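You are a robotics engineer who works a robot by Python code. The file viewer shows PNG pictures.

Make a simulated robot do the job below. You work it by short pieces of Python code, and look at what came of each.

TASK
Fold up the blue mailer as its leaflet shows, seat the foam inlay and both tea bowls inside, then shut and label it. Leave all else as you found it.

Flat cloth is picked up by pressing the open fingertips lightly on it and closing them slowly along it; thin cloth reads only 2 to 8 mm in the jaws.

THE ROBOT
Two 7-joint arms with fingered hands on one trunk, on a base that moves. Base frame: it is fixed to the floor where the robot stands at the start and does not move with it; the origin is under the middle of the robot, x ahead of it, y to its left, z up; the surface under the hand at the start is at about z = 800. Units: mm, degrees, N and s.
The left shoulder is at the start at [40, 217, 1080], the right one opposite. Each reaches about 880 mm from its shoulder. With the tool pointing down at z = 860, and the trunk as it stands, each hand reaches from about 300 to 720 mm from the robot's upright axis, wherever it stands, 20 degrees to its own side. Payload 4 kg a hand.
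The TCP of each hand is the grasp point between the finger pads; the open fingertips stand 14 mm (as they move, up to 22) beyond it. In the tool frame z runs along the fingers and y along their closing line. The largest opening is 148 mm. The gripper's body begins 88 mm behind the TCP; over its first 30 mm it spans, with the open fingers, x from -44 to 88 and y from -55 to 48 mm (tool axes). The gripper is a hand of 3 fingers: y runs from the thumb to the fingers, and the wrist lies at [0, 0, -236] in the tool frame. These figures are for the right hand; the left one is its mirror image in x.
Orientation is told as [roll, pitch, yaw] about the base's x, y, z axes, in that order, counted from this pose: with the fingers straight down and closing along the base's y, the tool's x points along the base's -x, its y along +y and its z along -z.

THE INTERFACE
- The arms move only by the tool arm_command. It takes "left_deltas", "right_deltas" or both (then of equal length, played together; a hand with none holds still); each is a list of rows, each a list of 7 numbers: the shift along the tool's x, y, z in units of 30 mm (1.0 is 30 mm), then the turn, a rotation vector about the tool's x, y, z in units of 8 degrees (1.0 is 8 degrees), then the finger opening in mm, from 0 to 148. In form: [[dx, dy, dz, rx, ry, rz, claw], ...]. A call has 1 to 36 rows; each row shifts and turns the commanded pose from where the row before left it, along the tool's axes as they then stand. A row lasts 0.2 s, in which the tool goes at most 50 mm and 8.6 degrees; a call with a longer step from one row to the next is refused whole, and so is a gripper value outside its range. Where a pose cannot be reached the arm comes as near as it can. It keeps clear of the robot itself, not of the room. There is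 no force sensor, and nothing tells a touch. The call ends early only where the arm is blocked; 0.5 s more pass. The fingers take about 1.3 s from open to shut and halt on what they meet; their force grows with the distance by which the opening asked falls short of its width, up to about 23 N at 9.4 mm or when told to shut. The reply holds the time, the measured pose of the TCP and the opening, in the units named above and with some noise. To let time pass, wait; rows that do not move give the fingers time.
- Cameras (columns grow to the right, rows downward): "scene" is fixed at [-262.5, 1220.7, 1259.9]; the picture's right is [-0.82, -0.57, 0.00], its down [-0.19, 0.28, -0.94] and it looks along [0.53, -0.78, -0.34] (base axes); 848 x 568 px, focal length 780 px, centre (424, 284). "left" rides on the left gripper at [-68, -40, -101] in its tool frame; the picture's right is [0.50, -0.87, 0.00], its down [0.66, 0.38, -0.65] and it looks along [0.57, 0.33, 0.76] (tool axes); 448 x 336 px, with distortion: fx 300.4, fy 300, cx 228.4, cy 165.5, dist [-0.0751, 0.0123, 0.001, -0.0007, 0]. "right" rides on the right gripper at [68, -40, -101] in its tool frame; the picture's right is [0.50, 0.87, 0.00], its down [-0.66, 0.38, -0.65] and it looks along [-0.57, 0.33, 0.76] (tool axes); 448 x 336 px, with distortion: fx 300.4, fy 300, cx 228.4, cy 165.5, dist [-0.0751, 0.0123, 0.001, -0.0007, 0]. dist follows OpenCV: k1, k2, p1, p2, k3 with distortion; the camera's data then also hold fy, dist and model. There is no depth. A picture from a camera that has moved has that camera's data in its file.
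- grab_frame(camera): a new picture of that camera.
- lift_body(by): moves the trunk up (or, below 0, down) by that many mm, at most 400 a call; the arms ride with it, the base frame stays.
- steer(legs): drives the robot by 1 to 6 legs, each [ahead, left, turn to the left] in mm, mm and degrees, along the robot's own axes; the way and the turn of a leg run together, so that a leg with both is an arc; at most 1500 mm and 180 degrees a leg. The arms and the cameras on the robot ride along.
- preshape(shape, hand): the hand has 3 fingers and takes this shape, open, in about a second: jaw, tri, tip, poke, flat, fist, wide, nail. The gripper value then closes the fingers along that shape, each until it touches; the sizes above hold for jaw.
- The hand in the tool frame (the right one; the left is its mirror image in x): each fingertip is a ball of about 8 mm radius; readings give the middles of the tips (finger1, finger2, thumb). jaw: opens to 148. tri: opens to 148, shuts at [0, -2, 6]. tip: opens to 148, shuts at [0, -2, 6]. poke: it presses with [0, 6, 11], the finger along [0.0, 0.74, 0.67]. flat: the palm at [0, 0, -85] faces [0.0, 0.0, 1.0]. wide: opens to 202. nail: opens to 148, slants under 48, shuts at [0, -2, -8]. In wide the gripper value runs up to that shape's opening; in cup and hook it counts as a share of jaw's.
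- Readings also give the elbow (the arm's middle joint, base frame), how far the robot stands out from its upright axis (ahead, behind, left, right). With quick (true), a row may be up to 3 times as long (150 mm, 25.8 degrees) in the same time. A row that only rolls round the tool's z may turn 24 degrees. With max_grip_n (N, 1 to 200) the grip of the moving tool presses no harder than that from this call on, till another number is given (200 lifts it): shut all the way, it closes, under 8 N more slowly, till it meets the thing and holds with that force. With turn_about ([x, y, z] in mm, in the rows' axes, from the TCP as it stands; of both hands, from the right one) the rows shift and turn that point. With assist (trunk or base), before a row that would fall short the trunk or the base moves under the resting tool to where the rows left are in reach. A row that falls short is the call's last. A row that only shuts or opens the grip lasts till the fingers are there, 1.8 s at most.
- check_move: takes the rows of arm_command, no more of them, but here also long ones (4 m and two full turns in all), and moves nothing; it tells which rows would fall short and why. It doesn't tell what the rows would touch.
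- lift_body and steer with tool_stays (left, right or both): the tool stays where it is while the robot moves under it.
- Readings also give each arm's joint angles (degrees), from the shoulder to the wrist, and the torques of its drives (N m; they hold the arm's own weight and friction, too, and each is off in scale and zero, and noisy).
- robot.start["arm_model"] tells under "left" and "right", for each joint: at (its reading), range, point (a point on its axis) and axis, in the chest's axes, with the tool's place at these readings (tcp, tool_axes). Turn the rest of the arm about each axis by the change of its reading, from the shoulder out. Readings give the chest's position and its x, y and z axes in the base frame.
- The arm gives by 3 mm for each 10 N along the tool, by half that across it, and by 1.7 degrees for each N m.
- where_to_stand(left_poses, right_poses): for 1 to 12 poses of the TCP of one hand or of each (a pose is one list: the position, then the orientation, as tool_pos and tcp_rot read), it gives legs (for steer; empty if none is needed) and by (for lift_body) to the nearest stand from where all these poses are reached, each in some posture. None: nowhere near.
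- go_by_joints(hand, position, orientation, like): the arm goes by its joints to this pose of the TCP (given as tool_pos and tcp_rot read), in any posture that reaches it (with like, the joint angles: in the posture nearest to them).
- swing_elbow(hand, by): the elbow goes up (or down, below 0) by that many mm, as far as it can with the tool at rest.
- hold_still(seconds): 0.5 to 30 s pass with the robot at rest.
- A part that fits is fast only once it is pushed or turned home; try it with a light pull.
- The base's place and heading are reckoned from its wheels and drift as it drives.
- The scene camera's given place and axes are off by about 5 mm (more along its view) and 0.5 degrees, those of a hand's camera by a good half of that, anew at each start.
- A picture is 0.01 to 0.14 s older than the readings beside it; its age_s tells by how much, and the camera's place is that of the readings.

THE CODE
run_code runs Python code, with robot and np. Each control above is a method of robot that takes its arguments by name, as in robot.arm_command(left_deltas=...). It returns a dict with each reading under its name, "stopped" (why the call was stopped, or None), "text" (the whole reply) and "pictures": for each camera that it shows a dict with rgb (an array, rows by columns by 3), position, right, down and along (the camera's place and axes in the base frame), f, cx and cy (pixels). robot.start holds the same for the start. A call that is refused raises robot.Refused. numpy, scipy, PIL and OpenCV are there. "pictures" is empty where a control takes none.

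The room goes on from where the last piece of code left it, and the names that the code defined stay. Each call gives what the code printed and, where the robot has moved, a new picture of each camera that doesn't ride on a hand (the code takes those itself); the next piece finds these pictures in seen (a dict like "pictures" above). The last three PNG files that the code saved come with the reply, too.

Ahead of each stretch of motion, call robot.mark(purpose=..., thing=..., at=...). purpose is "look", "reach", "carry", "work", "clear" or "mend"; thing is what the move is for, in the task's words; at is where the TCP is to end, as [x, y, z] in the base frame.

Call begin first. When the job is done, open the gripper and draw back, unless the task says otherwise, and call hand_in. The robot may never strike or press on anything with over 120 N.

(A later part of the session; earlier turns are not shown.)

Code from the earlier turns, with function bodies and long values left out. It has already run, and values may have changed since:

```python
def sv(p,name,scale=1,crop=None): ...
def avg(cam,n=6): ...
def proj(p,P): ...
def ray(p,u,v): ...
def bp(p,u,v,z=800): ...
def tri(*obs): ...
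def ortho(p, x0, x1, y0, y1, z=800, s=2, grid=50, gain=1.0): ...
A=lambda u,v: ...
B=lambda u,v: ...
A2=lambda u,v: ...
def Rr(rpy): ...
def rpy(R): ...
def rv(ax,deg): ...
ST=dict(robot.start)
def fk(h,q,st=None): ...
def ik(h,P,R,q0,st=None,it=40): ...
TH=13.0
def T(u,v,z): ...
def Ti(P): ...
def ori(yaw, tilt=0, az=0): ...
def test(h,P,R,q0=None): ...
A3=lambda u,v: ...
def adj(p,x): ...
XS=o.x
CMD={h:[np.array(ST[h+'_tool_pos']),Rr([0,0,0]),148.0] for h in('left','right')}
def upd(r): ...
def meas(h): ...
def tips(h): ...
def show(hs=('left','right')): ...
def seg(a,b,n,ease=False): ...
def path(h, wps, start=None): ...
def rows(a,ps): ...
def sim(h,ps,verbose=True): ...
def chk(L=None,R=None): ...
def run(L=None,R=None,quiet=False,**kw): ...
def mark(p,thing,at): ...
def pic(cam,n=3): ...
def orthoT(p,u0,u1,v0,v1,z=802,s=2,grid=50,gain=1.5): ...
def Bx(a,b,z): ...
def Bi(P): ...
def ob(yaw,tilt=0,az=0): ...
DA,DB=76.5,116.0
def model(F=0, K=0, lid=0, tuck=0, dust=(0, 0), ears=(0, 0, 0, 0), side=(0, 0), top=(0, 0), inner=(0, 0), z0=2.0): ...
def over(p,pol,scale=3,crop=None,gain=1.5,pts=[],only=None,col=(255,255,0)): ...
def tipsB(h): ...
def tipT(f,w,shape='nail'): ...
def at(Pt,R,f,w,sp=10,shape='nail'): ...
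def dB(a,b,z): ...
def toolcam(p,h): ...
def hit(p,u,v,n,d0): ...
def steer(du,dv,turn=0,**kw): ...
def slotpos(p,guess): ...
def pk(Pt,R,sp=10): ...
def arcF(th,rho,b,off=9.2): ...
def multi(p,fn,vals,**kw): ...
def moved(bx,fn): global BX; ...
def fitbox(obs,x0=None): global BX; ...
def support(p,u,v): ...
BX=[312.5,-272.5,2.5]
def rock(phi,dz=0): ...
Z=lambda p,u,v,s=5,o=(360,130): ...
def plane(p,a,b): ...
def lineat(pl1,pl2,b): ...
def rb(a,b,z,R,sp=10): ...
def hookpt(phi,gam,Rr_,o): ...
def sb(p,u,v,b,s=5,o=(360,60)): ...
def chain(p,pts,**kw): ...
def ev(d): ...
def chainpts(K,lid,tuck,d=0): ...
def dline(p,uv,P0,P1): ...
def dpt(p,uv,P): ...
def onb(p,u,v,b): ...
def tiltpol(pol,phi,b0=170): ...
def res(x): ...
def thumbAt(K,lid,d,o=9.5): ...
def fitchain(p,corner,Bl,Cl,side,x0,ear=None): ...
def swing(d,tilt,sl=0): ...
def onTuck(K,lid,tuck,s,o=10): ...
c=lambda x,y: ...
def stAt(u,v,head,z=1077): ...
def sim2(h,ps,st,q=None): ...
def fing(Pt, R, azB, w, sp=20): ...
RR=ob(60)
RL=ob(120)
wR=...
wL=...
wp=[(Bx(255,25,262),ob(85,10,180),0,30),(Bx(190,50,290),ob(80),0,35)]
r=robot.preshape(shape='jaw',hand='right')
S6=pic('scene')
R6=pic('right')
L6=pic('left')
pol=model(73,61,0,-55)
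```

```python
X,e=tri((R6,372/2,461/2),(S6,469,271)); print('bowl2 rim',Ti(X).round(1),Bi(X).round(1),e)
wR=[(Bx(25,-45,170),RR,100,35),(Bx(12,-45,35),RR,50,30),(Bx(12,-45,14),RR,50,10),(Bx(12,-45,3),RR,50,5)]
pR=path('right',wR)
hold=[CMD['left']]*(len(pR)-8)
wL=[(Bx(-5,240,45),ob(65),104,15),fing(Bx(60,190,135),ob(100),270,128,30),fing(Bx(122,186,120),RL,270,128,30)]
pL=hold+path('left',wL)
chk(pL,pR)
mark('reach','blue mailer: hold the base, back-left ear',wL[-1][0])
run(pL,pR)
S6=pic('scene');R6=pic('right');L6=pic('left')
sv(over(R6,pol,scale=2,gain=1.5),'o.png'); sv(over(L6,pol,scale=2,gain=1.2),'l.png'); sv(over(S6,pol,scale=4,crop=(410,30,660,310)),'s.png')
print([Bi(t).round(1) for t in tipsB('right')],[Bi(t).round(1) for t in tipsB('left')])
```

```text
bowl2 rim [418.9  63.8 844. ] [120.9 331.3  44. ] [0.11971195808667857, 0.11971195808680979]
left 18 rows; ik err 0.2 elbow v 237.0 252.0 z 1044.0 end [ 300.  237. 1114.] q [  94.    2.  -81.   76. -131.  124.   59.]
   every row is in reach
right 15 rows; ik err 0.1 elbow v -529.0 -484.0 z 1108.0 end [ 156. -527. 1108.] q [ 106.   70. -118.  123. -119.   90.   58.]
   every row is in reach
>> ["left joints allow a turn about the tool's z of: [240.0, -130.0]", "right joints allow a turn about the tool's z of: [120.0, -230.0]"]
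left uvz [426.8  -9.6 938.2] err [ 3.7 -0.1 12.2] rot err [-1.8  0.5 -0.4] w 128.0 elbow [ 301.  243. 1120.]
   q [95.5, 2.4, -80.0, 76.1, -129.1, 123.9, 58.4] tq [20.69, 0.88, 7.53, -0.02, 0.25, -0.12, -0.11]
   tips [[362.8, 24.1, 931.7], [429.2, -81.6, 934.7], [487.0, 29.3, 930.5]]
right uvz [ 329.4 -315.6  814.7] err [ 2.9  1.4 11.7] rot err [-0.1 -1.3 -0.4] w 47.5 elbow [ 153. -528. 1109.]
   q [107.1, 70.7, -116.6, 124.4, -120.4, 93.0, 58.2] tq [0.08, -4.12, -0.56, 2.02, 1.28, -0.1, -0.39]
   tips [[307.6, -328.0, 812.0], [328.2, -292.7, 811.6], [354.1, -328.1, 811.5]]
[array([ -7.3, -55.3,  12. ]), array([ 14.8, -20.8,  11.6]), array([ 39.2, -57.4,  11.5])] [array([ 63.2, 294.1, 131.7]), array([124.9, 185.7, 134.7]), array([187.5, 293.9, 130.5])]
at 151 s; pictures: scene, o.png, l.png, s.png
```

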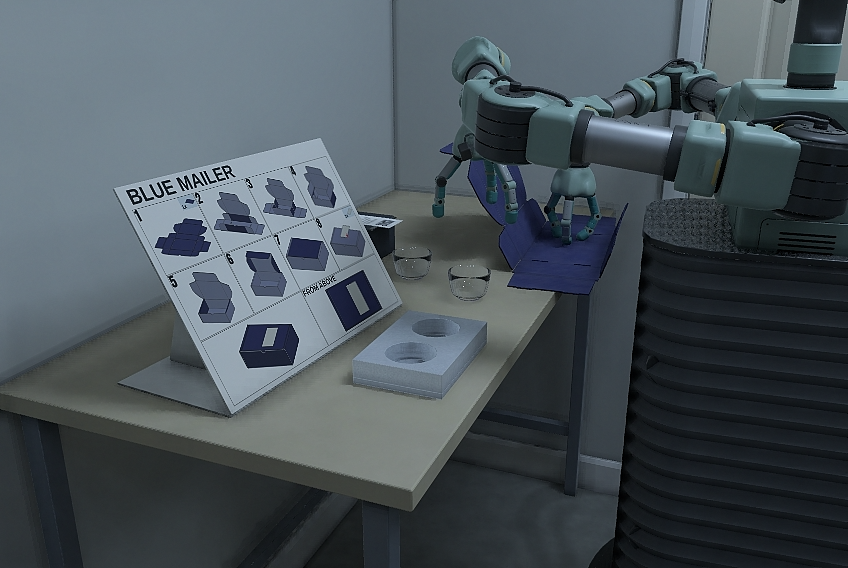

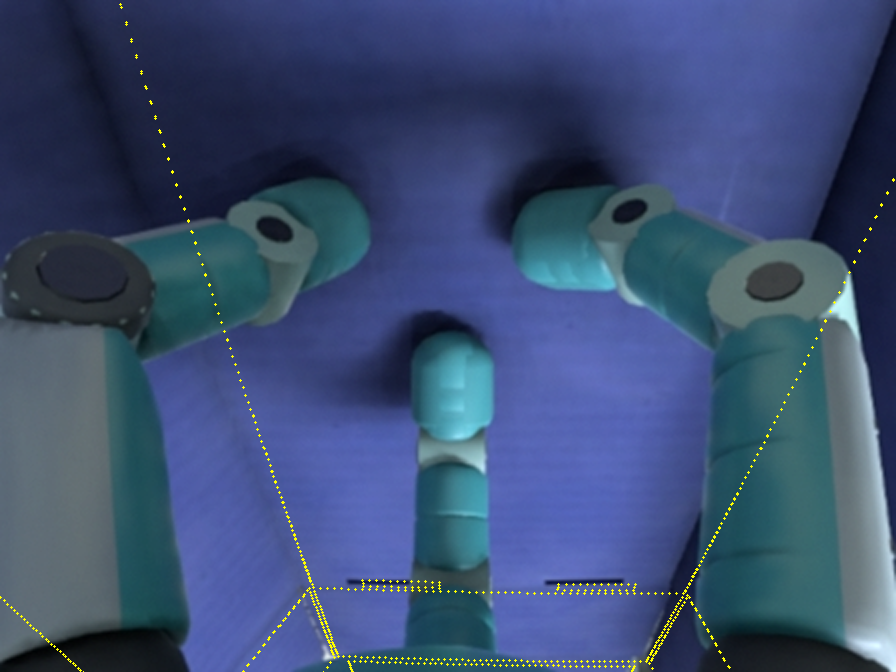

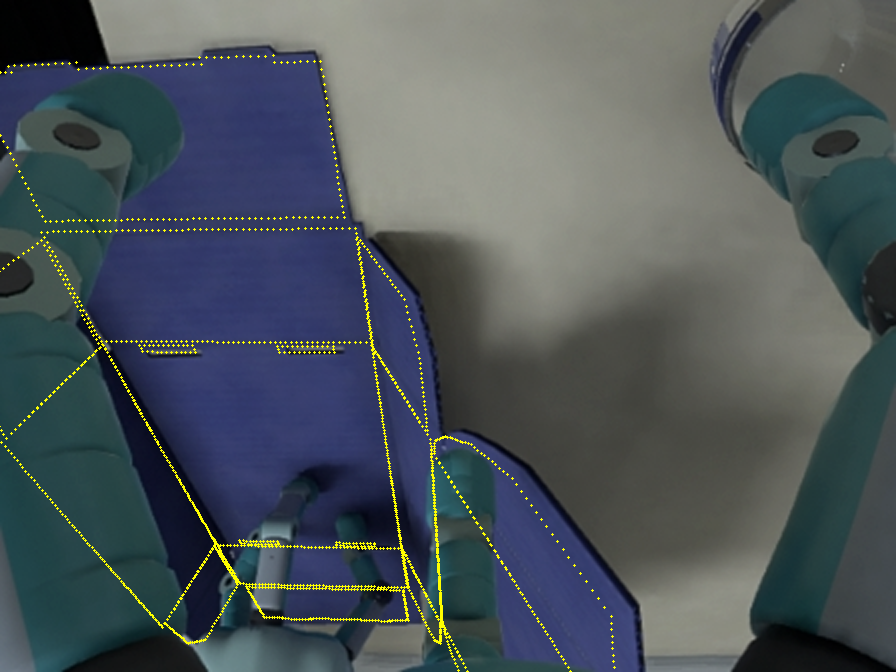

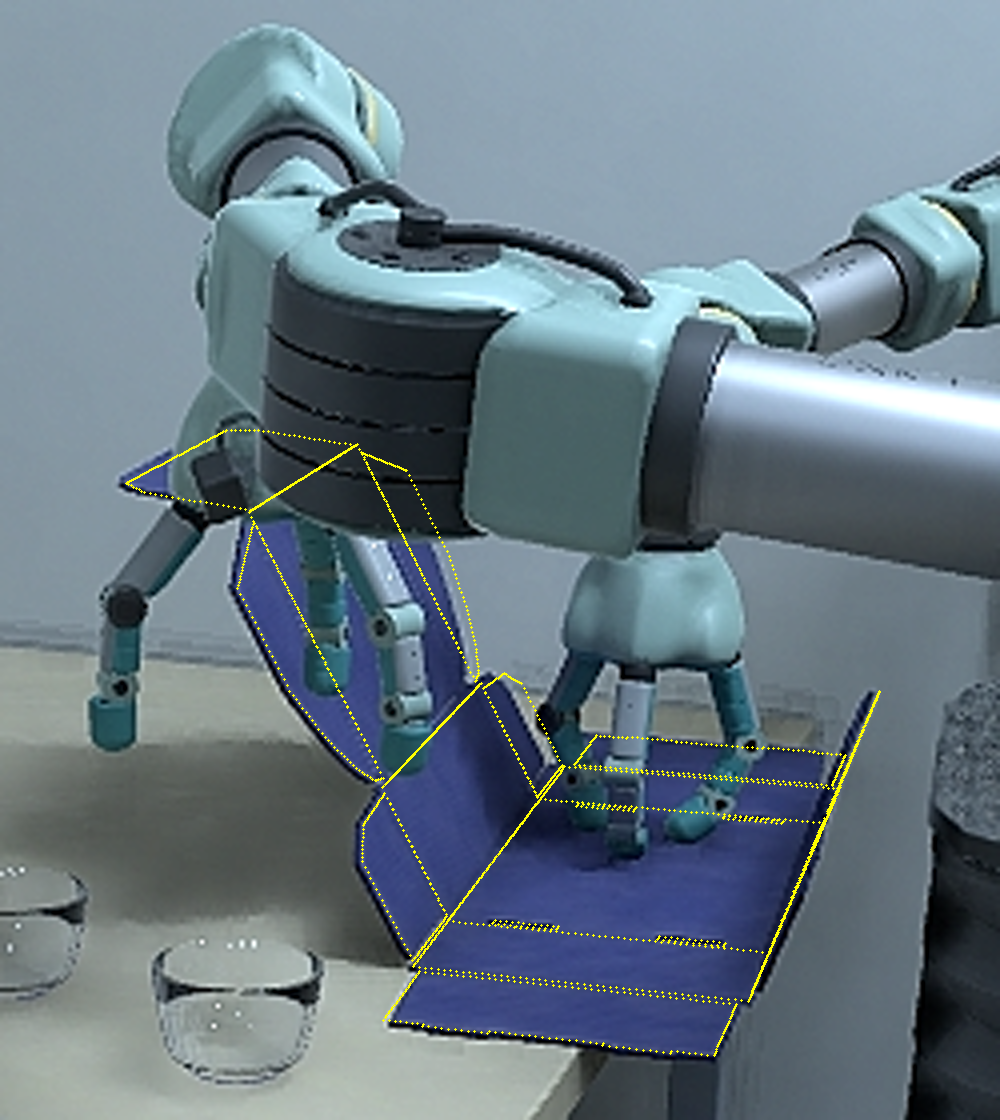

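```python
CMD['left']=[*meas('left'),128.]
SOFF=T(4,0,0); BX[0]+=4
def pic(cam,n=3):
    p=avg(cam,n)
    if cam=='scene':
        p=adj(p,XS); p['position']=p['position']+SOFF
    p['rgb']=np.asarray(p['rgb']).astype(float)
    return p
def earP(s,fb,phi,K,h,x,o=11,z=40):
    eh=np.array([fb*np.cos(np.radians(K)),0,np.sin(np.radians(K))]); n=np.array([-fb*np.sin(np.radians(K)),0,np.cos(np.radians(K))]); bb=np.array([0,s,0.])
    c,sn=ev(phi); P=np.array([fb*DA,s*113.5,1.2])+h*eh+x*(c*bb+sn*n); m=sn*bb-c*n; Q=P+o*m
    if z is not None: Q[2]=z
    return Q
sch=[(5,72,60,60),(25,77,58,56),(50,75,52,52),(75,68,38,50),(100,59,28,48),(122,54,24,46),(140,51,24,46)]
Q=[earP(1,1,*s) for s in sch]; print(np.round(Q))
wL=[fing(Bx(124,196,100),RL,270,100,20),fing(Bx(126,188,52),RL,270,100,20),fing(Bx(124,175,40),RL,270,100,12)]+[fing(Bx(*q),RL,270,100,12) for q in Q]
pL=path('left',wL); chk(pL)
mark('work','blue mailer: back-left ear',wL[-1][0])
run(pL)
S6=pic('scene');R6=pic('right');L6=pic('left')
pol=model(73,52,0,-55,ears=(0,0,140,0))
sv(over(R6,pol,scale=2,gain=1.5),'o.png'); sv(over(L6,pol,scale=2,gain=1.5),'l.png'); sv(over(S6,pol,scale=4,crop=(410,30,660,310)),'s.png')
```

```text
[[100. 174.  40.]
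 [ 76. 169.  40.]
 [ 58. 155.  40.]
 [ 49. 137.  40.]
 [ 49. 116.  40.]
 [ 54.  98.  40.]
 [ 62.  85.  40.]]
left 22 rows; ik err 0.3 elbow v 140.0 236.0 z 1049.0 end [ 293.  140. 1055.] q [  85.  -13.  -83.   72. -137.  119.   72.]
   every row is in reach
>> ["left joints allow a turn about the tool's z of: [250.0, -110.0]"]
left uvz [ 369.8 -126.1  845.5] err [-2.5  0.5 -0.5] rot err [-0.7  0.   0.1] w 99.8 elbow [ 295.  146. 1054.]
   q [84.7, -13.0, -82.6, 73.9, -137.4, 118.4, 73.5] tq [18.07, -1.77, 6.89, 1.32, 0.16, -0.47, -0.2]
   tips [[318.9, -99.8, 839.1], [372.6, -184.4, 839.9], [419.0, -95.0, 838.5]]
at 156 s; pictures: scene, o.png, l.png, s.png
```

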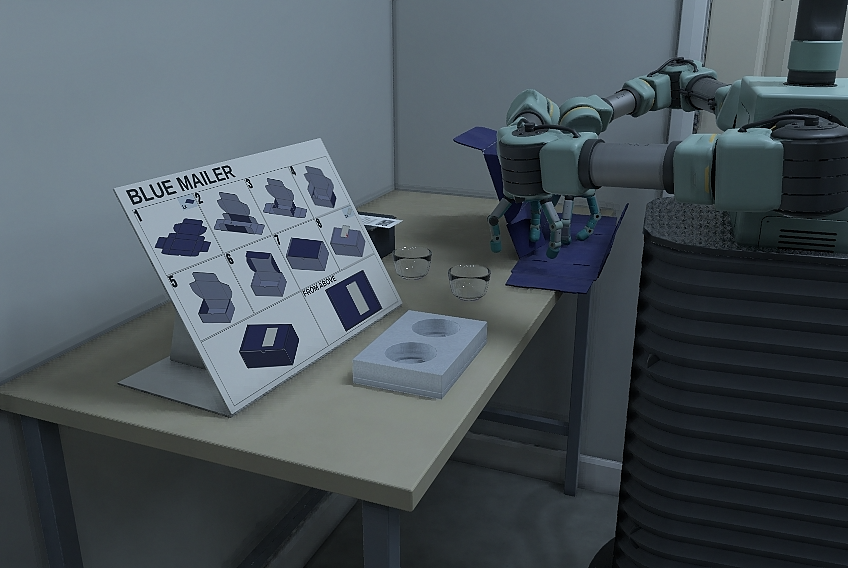

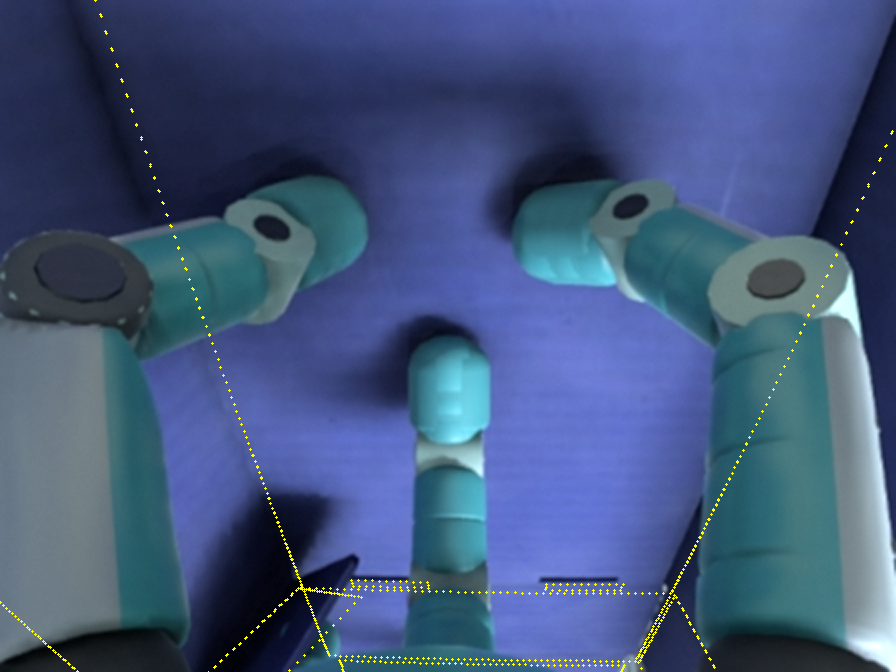

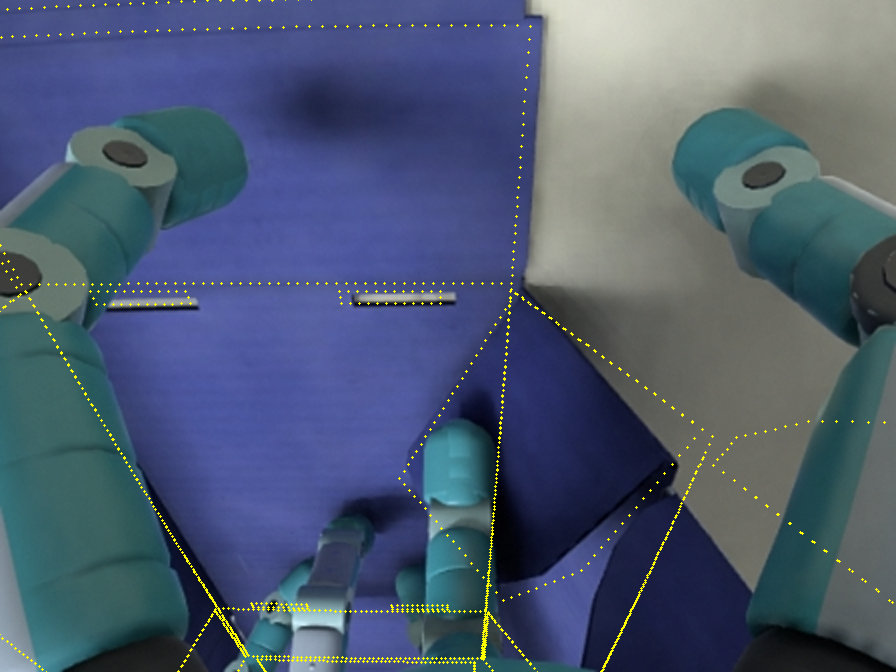

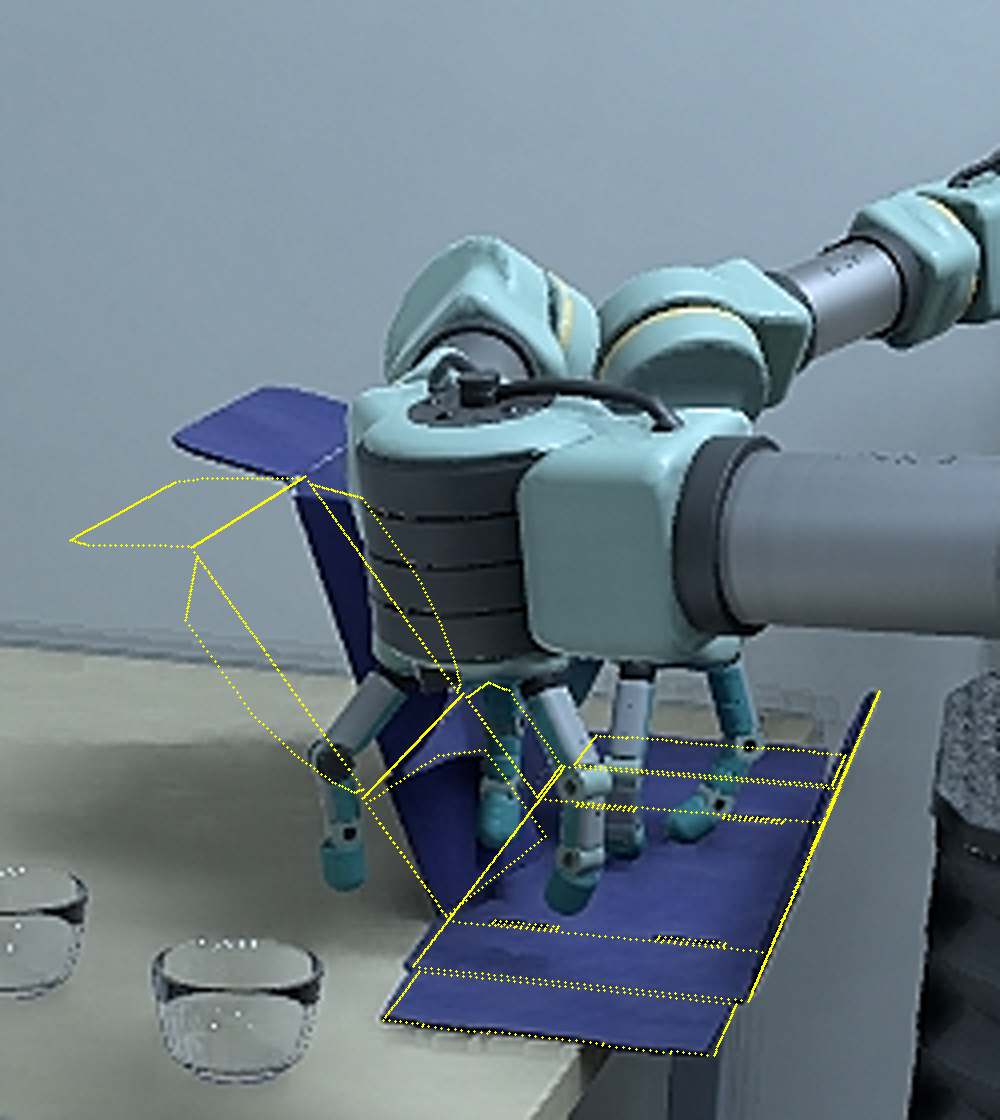

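```python
offL=np.array([3,0,0.])
def fl(q,yaw,w=100,sp=12,tilt=0,az=0): return fing(Bx(*(np.array(q,float)+offL)),ob(yaw,tilt,az),yaw+150,w,sp)
sch=[(5,82,58,60,75),(25,87,55,56,84),(50,86,50,52,97),(75,80,38,50,108),(100,71,30,48,118),(122,66,28,46,120),(140,63,28,46,120)]
Q=[earP(1,-1,*s[:4]) for s in sch]; print(np.round(Q))
wL=[fl((42,108,62),120,sp=20),fl((10,135,105),112,sp=28),fl((-70,172,112),88,sp=30),fl((-113,176,88),75,sp=25),fl((-115,175,42),75,sp=18)]+[fl(q,s[4]) for q,s in zip(Q,sch)]
pL=path('left',wL); chk(pL)
mark('work','blue mailer: front-left ear',wL[-1][0])
n=len(path('left',wL[:4]))
run(pL[:n])
S6=pic('scene');L6=pic('left')
pol=model(73,61,0,-55,ears=(0,0,70,0),dust=(50,0))
sv(over(L6,pol,scale=2,gain=1.5),'l.png'); sv(over(S6,pol,scale=4,crop=(410,30,660,310)),'s.png')
```

```text
[[-90. 174.  40.]
 [-66. 169.  40.]
 [-47. 155.  40.]
 [-38. 137.  40.]
 [-40. 116.  40.]
 [-47.  98.  40.]
 [-55.  85.  40.]]
left 29 rows; ik err 0.3 elbow v 142.0 220.0 z 1034.0 end [ 290.  142. 1034.] q [  81.  -13.  -82.   96. -142.  126.   91.]
   every row is in reach
>> ["left joints allow a turn about the tool's z of: [240.0, -140.0]"]
left uvz [238.3 -59.3 893. ] err [ 0.2 -0.6 -1. ] rot err [-0.  -0.1 -0.2] w 99.8 elbow [ 302.  212. 1087.]
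   q [90.6, -2.8, -81.0, 113.0, -127.8, 121.2, 56.4] tq [15.79, 1.04, 7.33, 0.46, 0.15, -0.1, -0.06]
   tips [[221.2, -4.5, 886.8], [199.6, -102.1, 886.6], [295.1, -72.3, 886.5]]
at 158 s; pictures: scene, l.png, s.png
```

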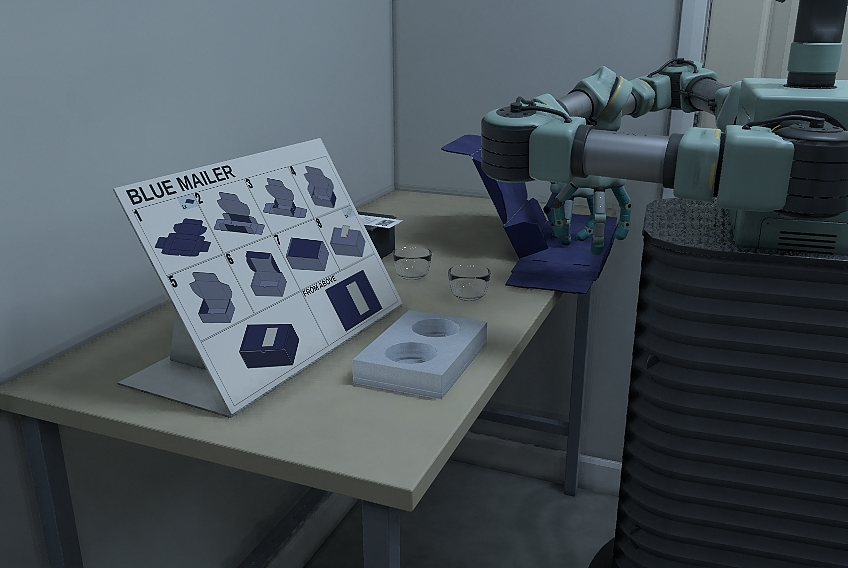

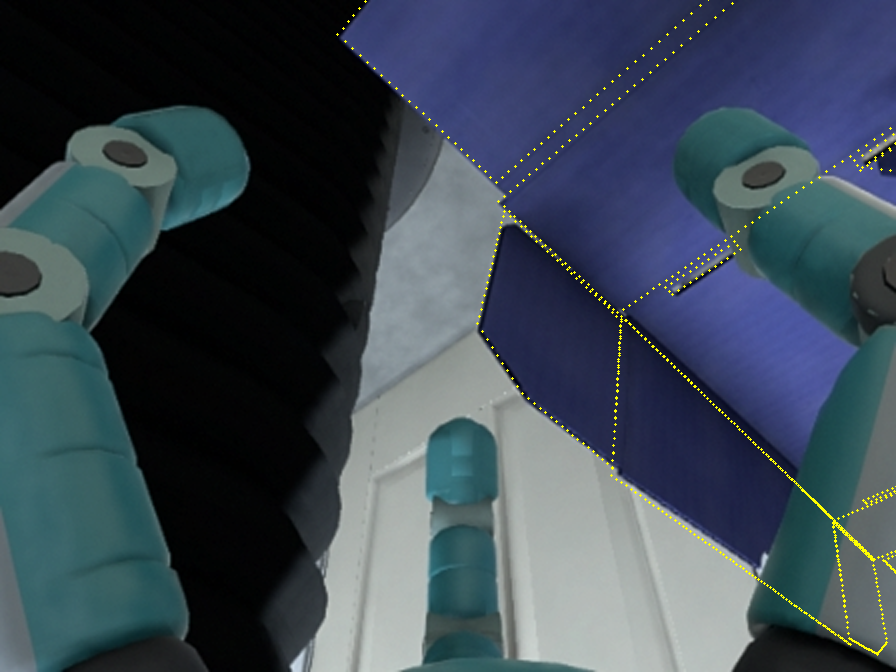

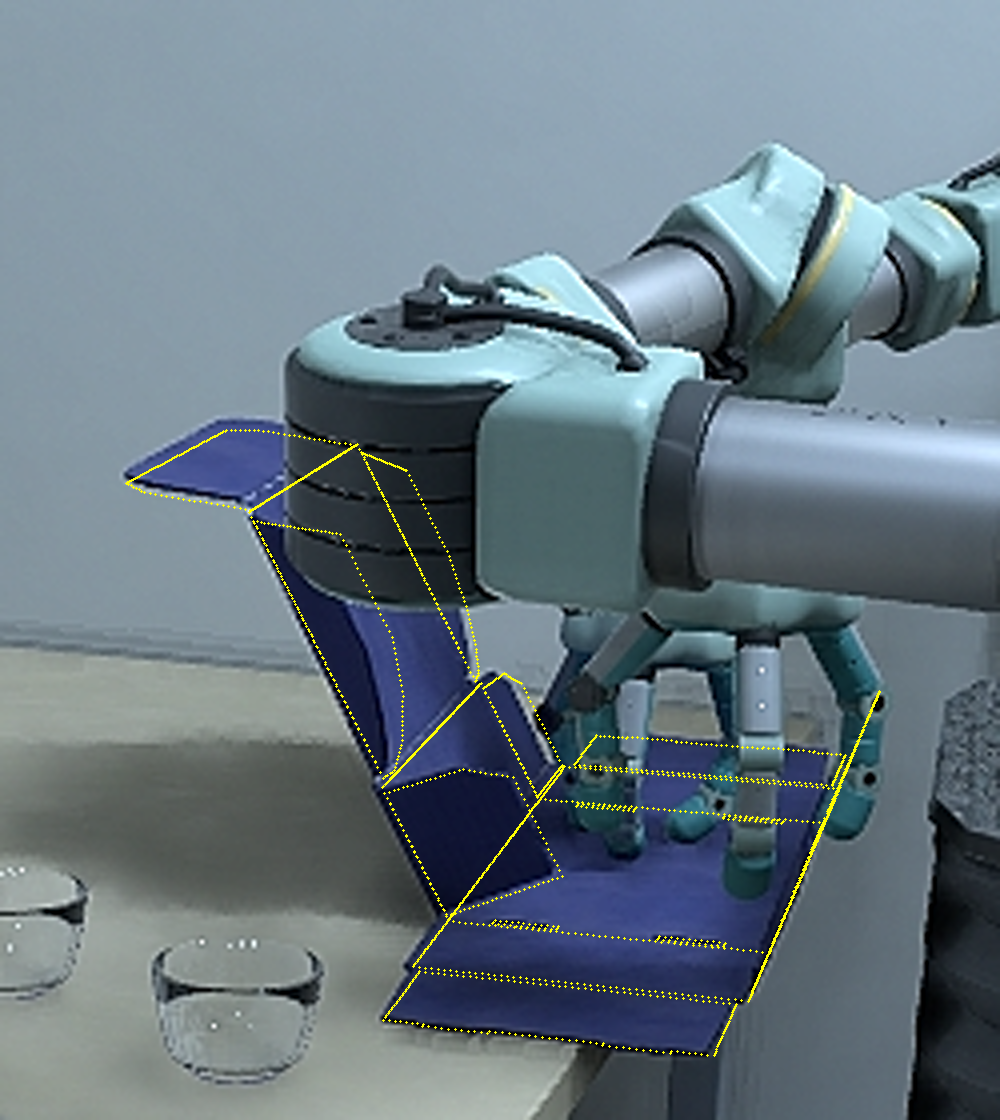

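```python
run(pL[n:])
S6=pic('scene');L6=pic('left');R6=pic('right')
pol=model(63,61,0,-55,ears=(140,0,70,0),dust=(30,0))
sv(over(L6,pol,scale=2,gain=1.5),'l.png'); sv(over(S6,pol,scale=4,crop=(410,30,660,310)),'s.png')
```

```text
>> ["left joints allow a turn about the tool's z of: [280.0, -90.0]"]
left uvz [ 256.5 -131.7  845.5] err [-1.5 -0.1 -0.5] rot err [-0.5  0.2  0.1] w 100.6 elbow [ 293.  144. 1032.]
   q [81.4, -13.3, -82.0, 97.3, -141.2, 125.2, 92.5] tq [16.46, -1.9, 8.11, 0.82, 0.23, -0.28, -0.06]
   tips [[205.5, -105.3, 839.3], [260.2, -190.2, 840.1], [305.7, -100.5, 838.5]]
at 163 s; pictures: scene, l.png, s.png
```

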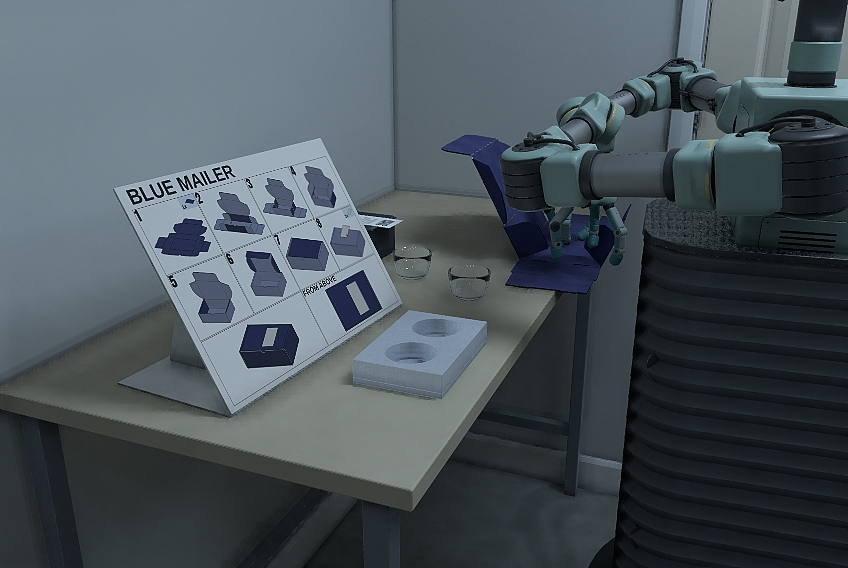

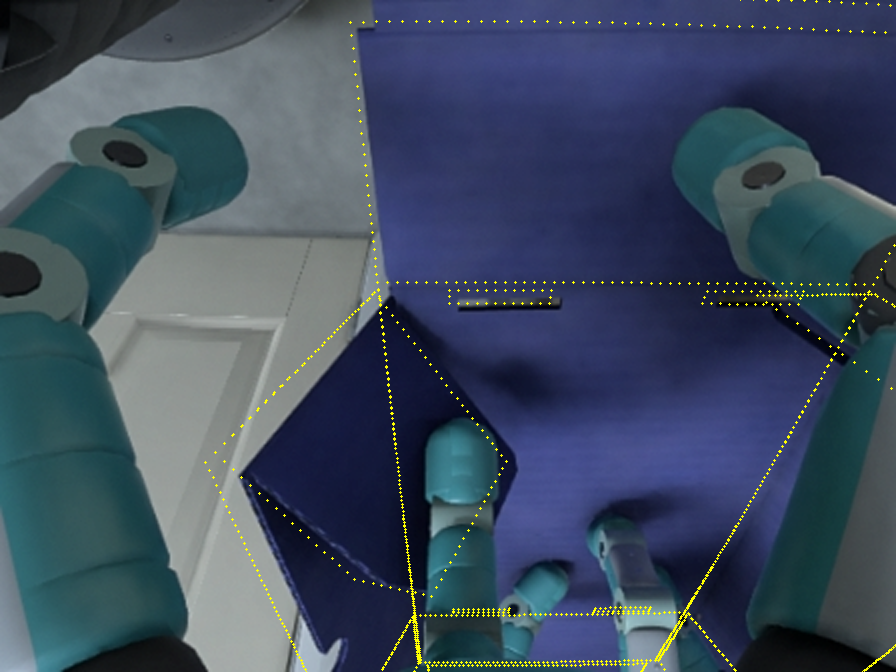

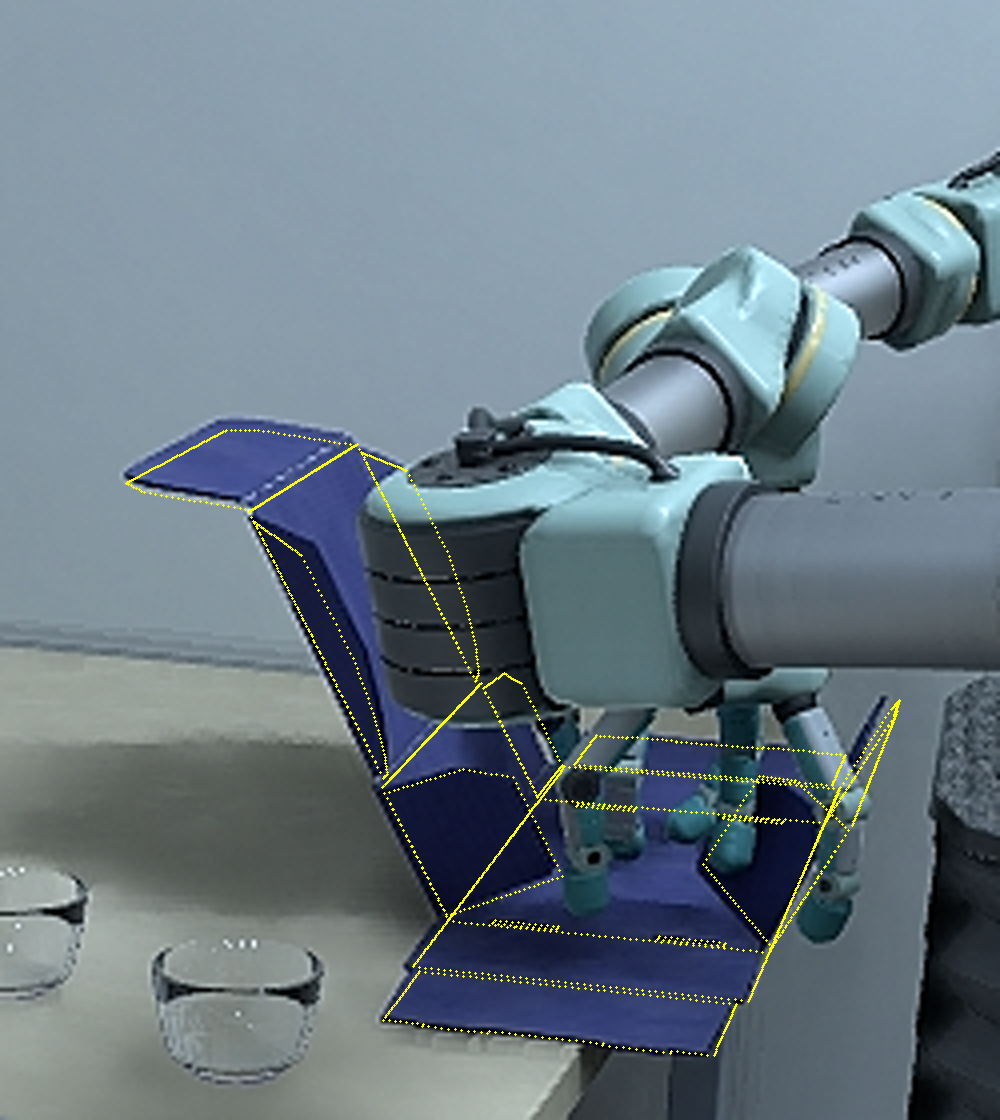

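```python
def ft(q,R,f,w,sp=12,o=None):
    # tip f (tool angle) at box point q
    o=offL if o is None else o
    return (Bx(*(np.array(q,float)+o))-R@tipT(f,w,'jaw'),R,float(w),sp)
Rt=ob(120,35,270)
for f in (30,150,270): print(f,(Bi(Bx(0,0,0)+Rt@tipT(f,60,'jaw'))).round(1))
wL=[fl((-44,106,62),120,sp=20),fl((-50,150,105),120,90,sp=28,tilt=6,az=270),ft((-54,290,62),ob(120,26,270),270,66,30),ft((-54,288,24),Rt,270,60,22)]
pL=path('left',wL); chk(pL)
mark('reach','blue mailer: left side wall',wL[-1][0])
run(pL)
S6=pic('scene');L6=pic('left');R6=pic('right')
pol=model(73,61,0,-55,ears=(70,0,70,0),dust=(30,0))
pol['table']=np.array([Bi(T(290.5,-100,800)),Bi(T(290.5,150,800))])
sv(over(L6,pol,scale=2,gain=1.5),'l.png'); sv(over(S6,pol,scale=4,crop=(410,60,660,340)),'s.png')
print([Bi(t).round(1) for t in tipsB('left')])
```

```text
30 [  0.  -34.6  16.9]
150 [-32.9  12.1 -15.8]
270 [ 32.9  12.1 -15.8]
left 9 rows; ik err 0.0 elbow v 152.0 374.0 z 890.0 end [209. 374. 890.] q [  53.   24.  -59.  139. -143.  106.   93.]
   every row is in reach
>> ["left joints allow a turn about the tool's z of: [360.0, -100.0]"]
left uvz [218.9  -1.4 840.2] err [-1.7 -0.8  0.4] rot err [-0.3 -0.1 -0.1] w 59.6 elbow [212. 376. 893.]
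   q [54.2, 24.4, -60.6, 139.6, -142.9, 105.5, 94.9] tq [13.28, 1.54, 6.22, 2.14, 0.06, -0.56, -0.08]
   tips [[185.4, 8.2, 824.7], [219.7, -36.0, 857.8], [251.1, 11.9, 824.8]]
[array([-118.7,  286.1,   24.7]), array([-86.4, 240.5,  57.8]), array([-53. , 287. ,  24.8])]
at 165 s; pictures: scene, l.png, s.png
```

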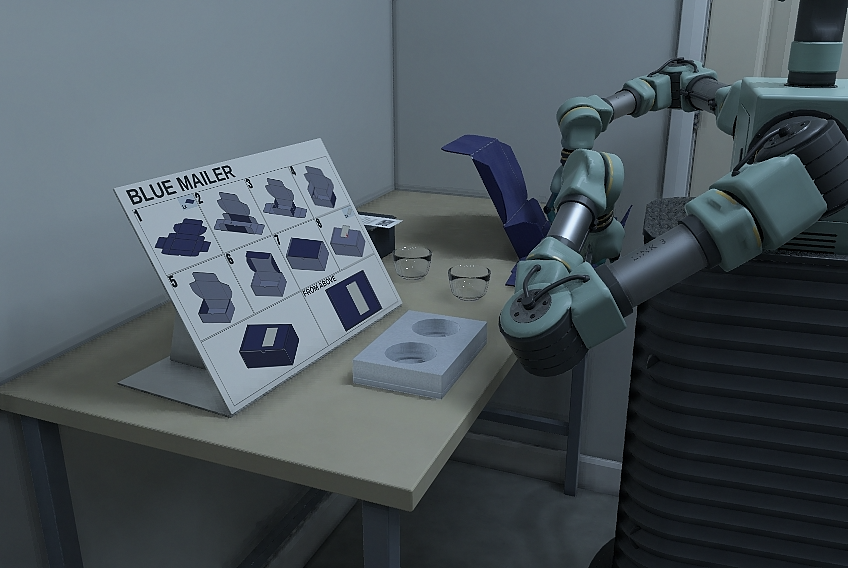

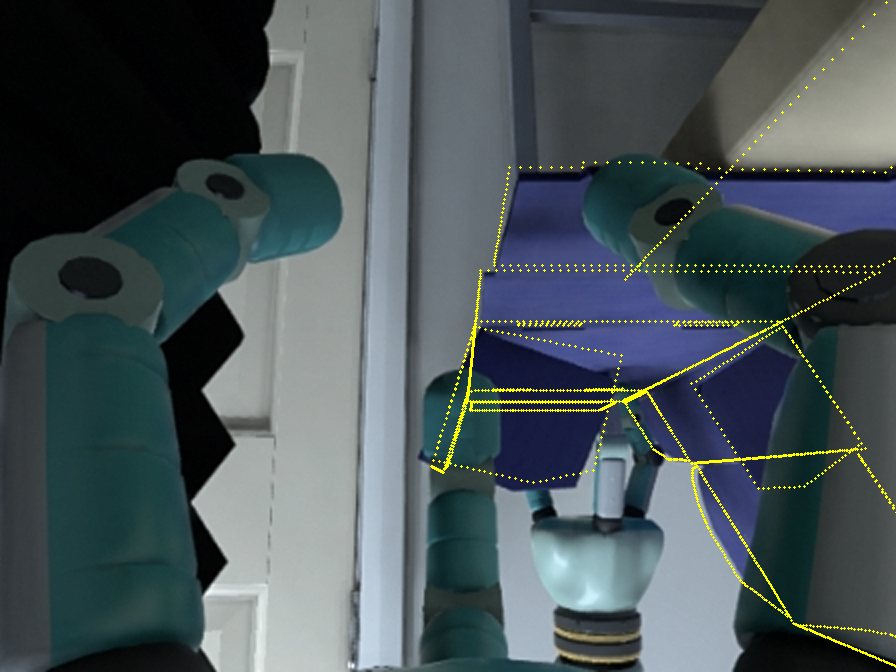

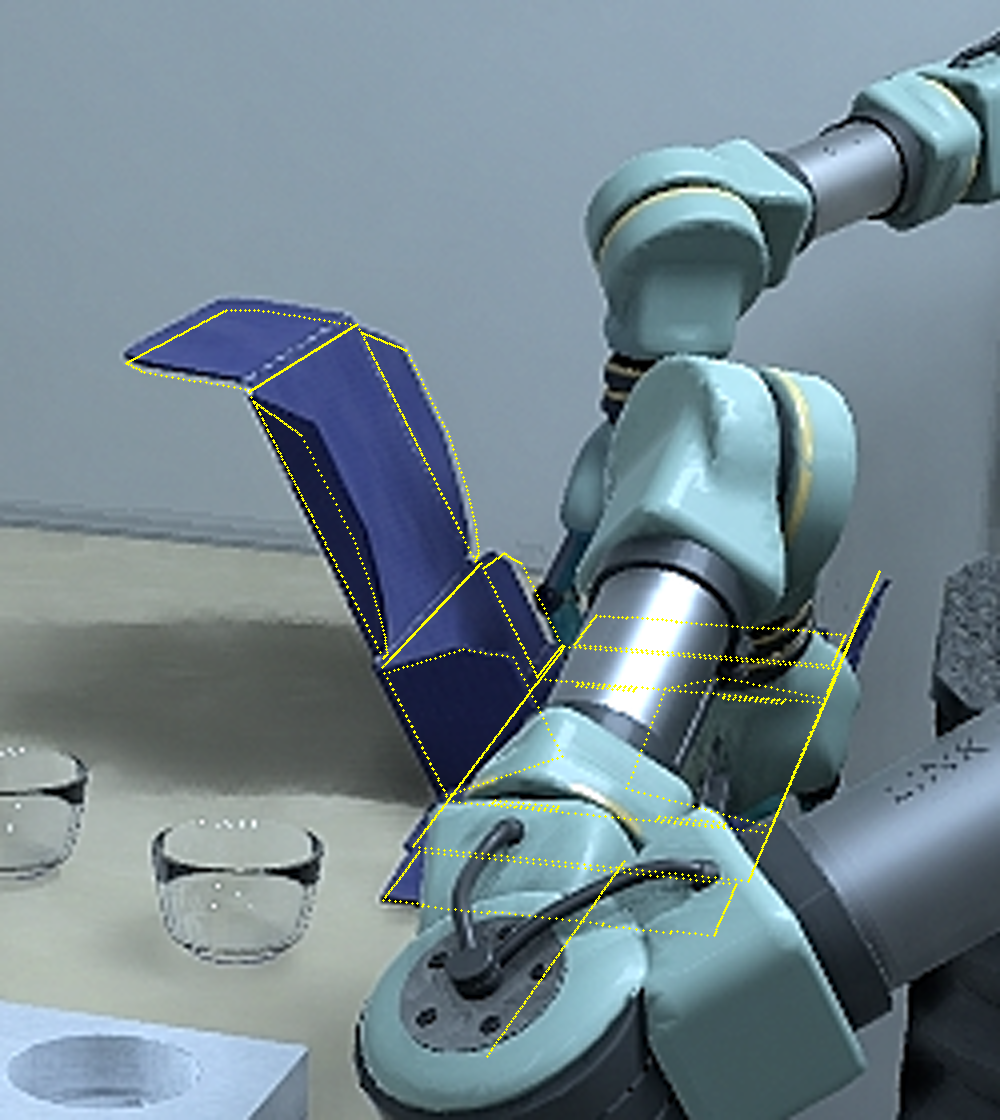

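```python
r=robot.swing_elbow(hand='left',by=130); upd(r); show(['left'])
def pol1(th,rho): return 116+rho*np.cos(np.radians(th)),1+rho*np.sin(np.radians(th))
wL=[ft((-62,284,-13),Rt,270,60,14),ft((-62,254,-13),Rt,270,60,10)]
for th,rho,t,a in [(5,136,35,-61),(20,135,33,-57),(35,135,30,-52),(50,134,26,-48)]:
    b,z=pol1(th,rho); wL.append(ft((a,b,z),ob(120,t,270),270,60,14))
pL=path('left',wL); chk(pL)
mark('work','blue mailer: left side wall',wL[-1][0])
run(pL)
S6=pic('scene');L6=pic('left');R6=pic('right')
pol=model(68,61,0,-55,ears=(70,0,70,0),dust=(30,0),side=(48,0),top=(6,0),inner=(6,0))
sv(over(L6,pol,scale=2,gain=1.5),'l.png'); sv(over(S6,pol,scale=4,crop=(410,60,660,340)),'s.png')
print([Bi(t).round(1) for t in tipsB('left')])
```

```text
left uvz [219.3  -1.3 840.2] err [-1.3 -0.7  0.4] rot err [-0.4 -0.1 -0.1] w 60.0 elbow [ 248.  412. 1025.]
   q [79.9, 30.4, -90.3, 139.6, -129.9, 69.9, 119.5] tq [14.82, 1.05, 6.49, 1.0, 0.16, -0.59, -0.06]
   tips [[185.9, 8.2, 824.7], [220.2, -35.9, 857.8], [251.5, 12.0, 824.8]]
left 17 rows; ik err 0.2 elbow v 285.0 411.0 z 991.0 end [ 296.  285. 1110.] q [  94.    9.  -84.  125. -117.   82.  121.]
   every row is in reach
>> ["left joints allow a turn about the tool's z of: [300.0, -90.0]"]
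left uvz [229.9 -87.9 917.5] err [-0.6  0.5  0.1] rot err [-0.4  0.1  0.4] w 57.8 elbow [ 295.  287. 1110.]
   q [94.0, 9.0, -83.6, 125.6, -117.6, 82.3, 122.7] tq [16.56, 1.12, 8.35, -0.26, -0.26, -0.64, -0.04]
   tips [[196.2, -76.3, 904.0], [231.2, -124.8, 929.5], [261.9, -72.8, 902.7]]
[array([-111.6,  201.2,  104. ]), array([-78.7, 151.3, 129.5]), array([-45.9, 201.9, 102.7])]
at 170 s; pictures: scene, l.png, s.png
```

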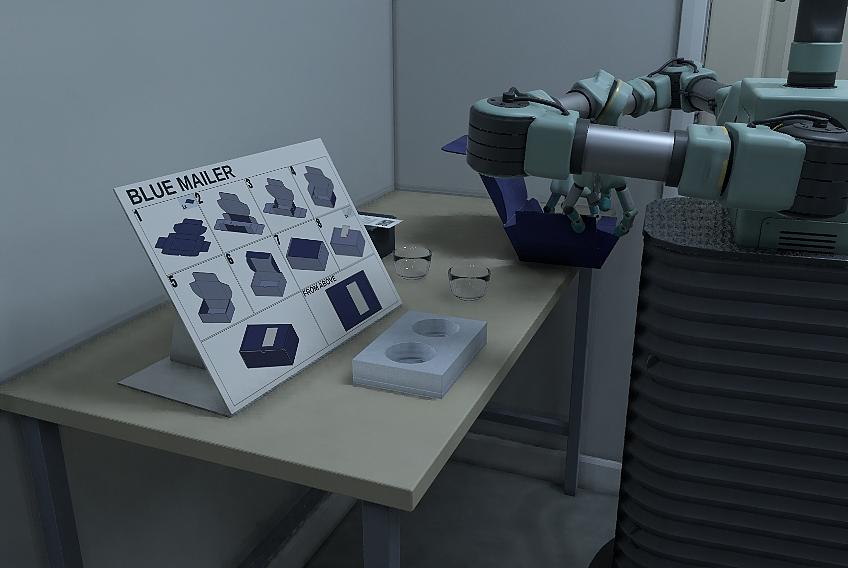

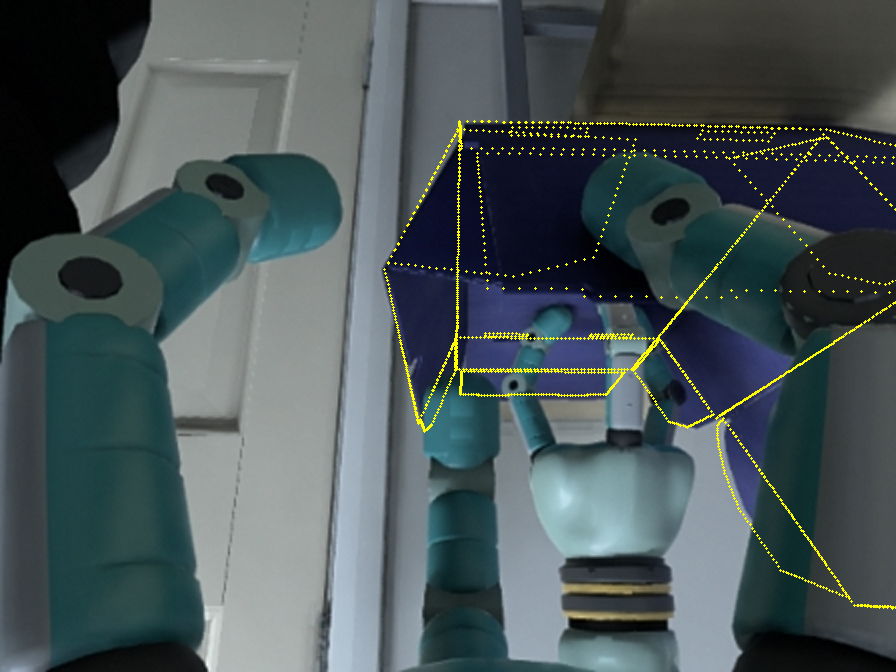

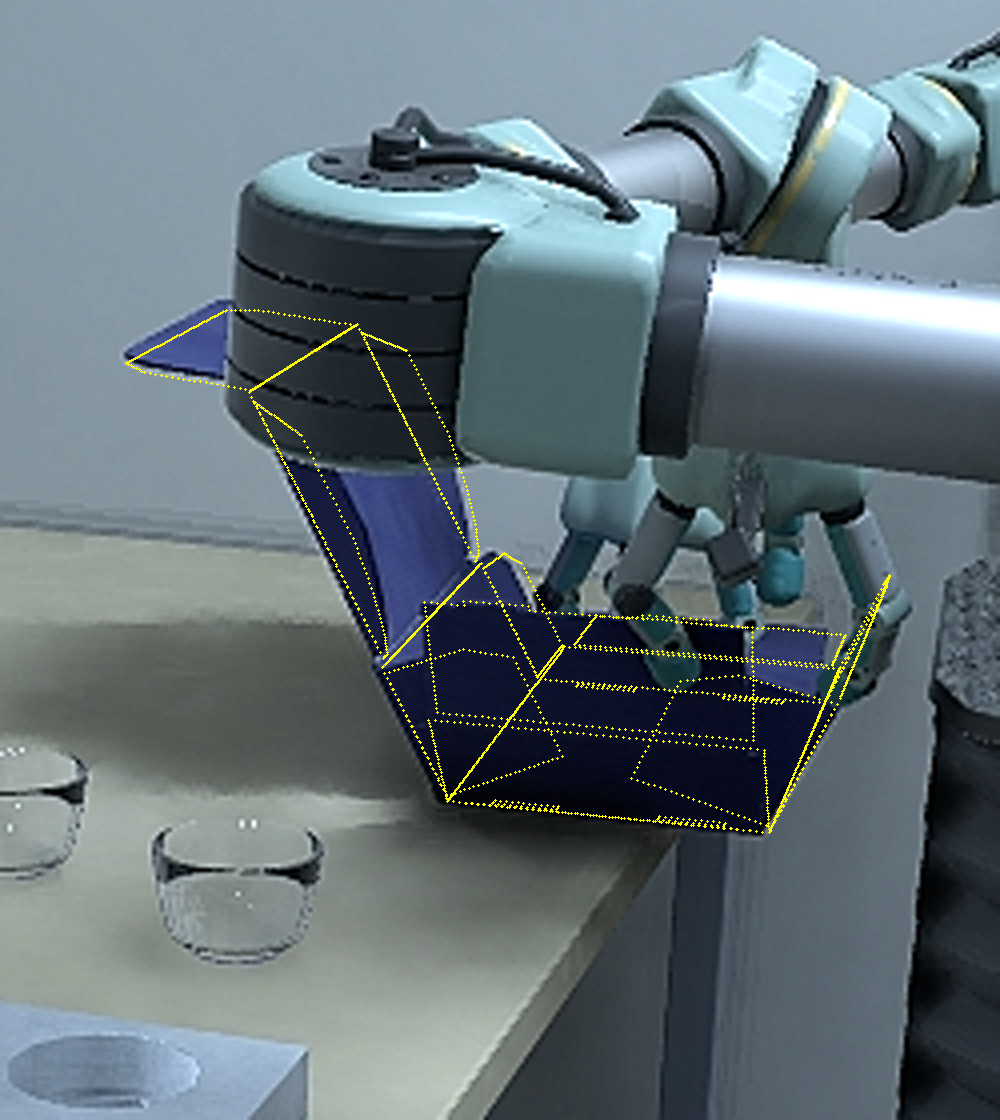

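```python
wL=[]
for th,rho,t,a in [(62,133,23,-25),(75,132,20,0),(88,131,17,18),(98,129,15,25)]:
    b,z=pol1(th,rho); wL.append(ft((a,b,z),ob(120,t,270),270,60,16))
pL=path('left',wL); chk(pL)
mark('work','blue mailer: left side wall',wL[-1][0])
run(pL)
S6=pic('scene');L6=pic('left');R6=pic('right')
pol=model(68,61,0,-55,ears=(90,0,90,0),dust=(36,0),side=(88,0),top=(15,0),inner=(15,0))
sv(over(L6,pol,scale=2,gain=2),'l.png'); sv(over(S6,pol,scale=4,gain=2,crop=(410,60,660,340)),'s.png'); sv(over(R6,pol,scale=2,gain=1.5),'o.png')
print([Bi(t).round(1) for t in tipsB('left')])
```

```text
left 11 rows; ik err 0.3 elbow v 148.0 275.0 z 1117.0 end [ 286.  148. 1158.] q [ 102.  -12.  -88.   85. -106.   90.   98.]
   every row is in reach
>> ["left joints allow a turn about the tool's z of: [270.0, -100.0]"]
left uvz [ 307.2 -190.9  938.8] err [-0.8  0.6 -0.7] rot err [ 0.1 -0.1  0.1] w 59.7 elbow [ 288.  149. 1158.]
   q [102.7, -12.2, -87.6, 85.9, -106.0, 90.3, 99.3] tq [16.58, 2.41, 7.85, -0.6, -0.05, -0.6, -0.05]
   tips [[273.7, -176.5, 928.1], [308.4, -229.5, 943.2], [340.1, -173.0, 928.4]]
[array([-38.6,  97.8, 128.1]), array([ -6.2,  43.3, 143.2]), array([ 27.9,  98.4, 128.4])]
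at 173 s; pictures: scene, l.png, s.png, o.png
```

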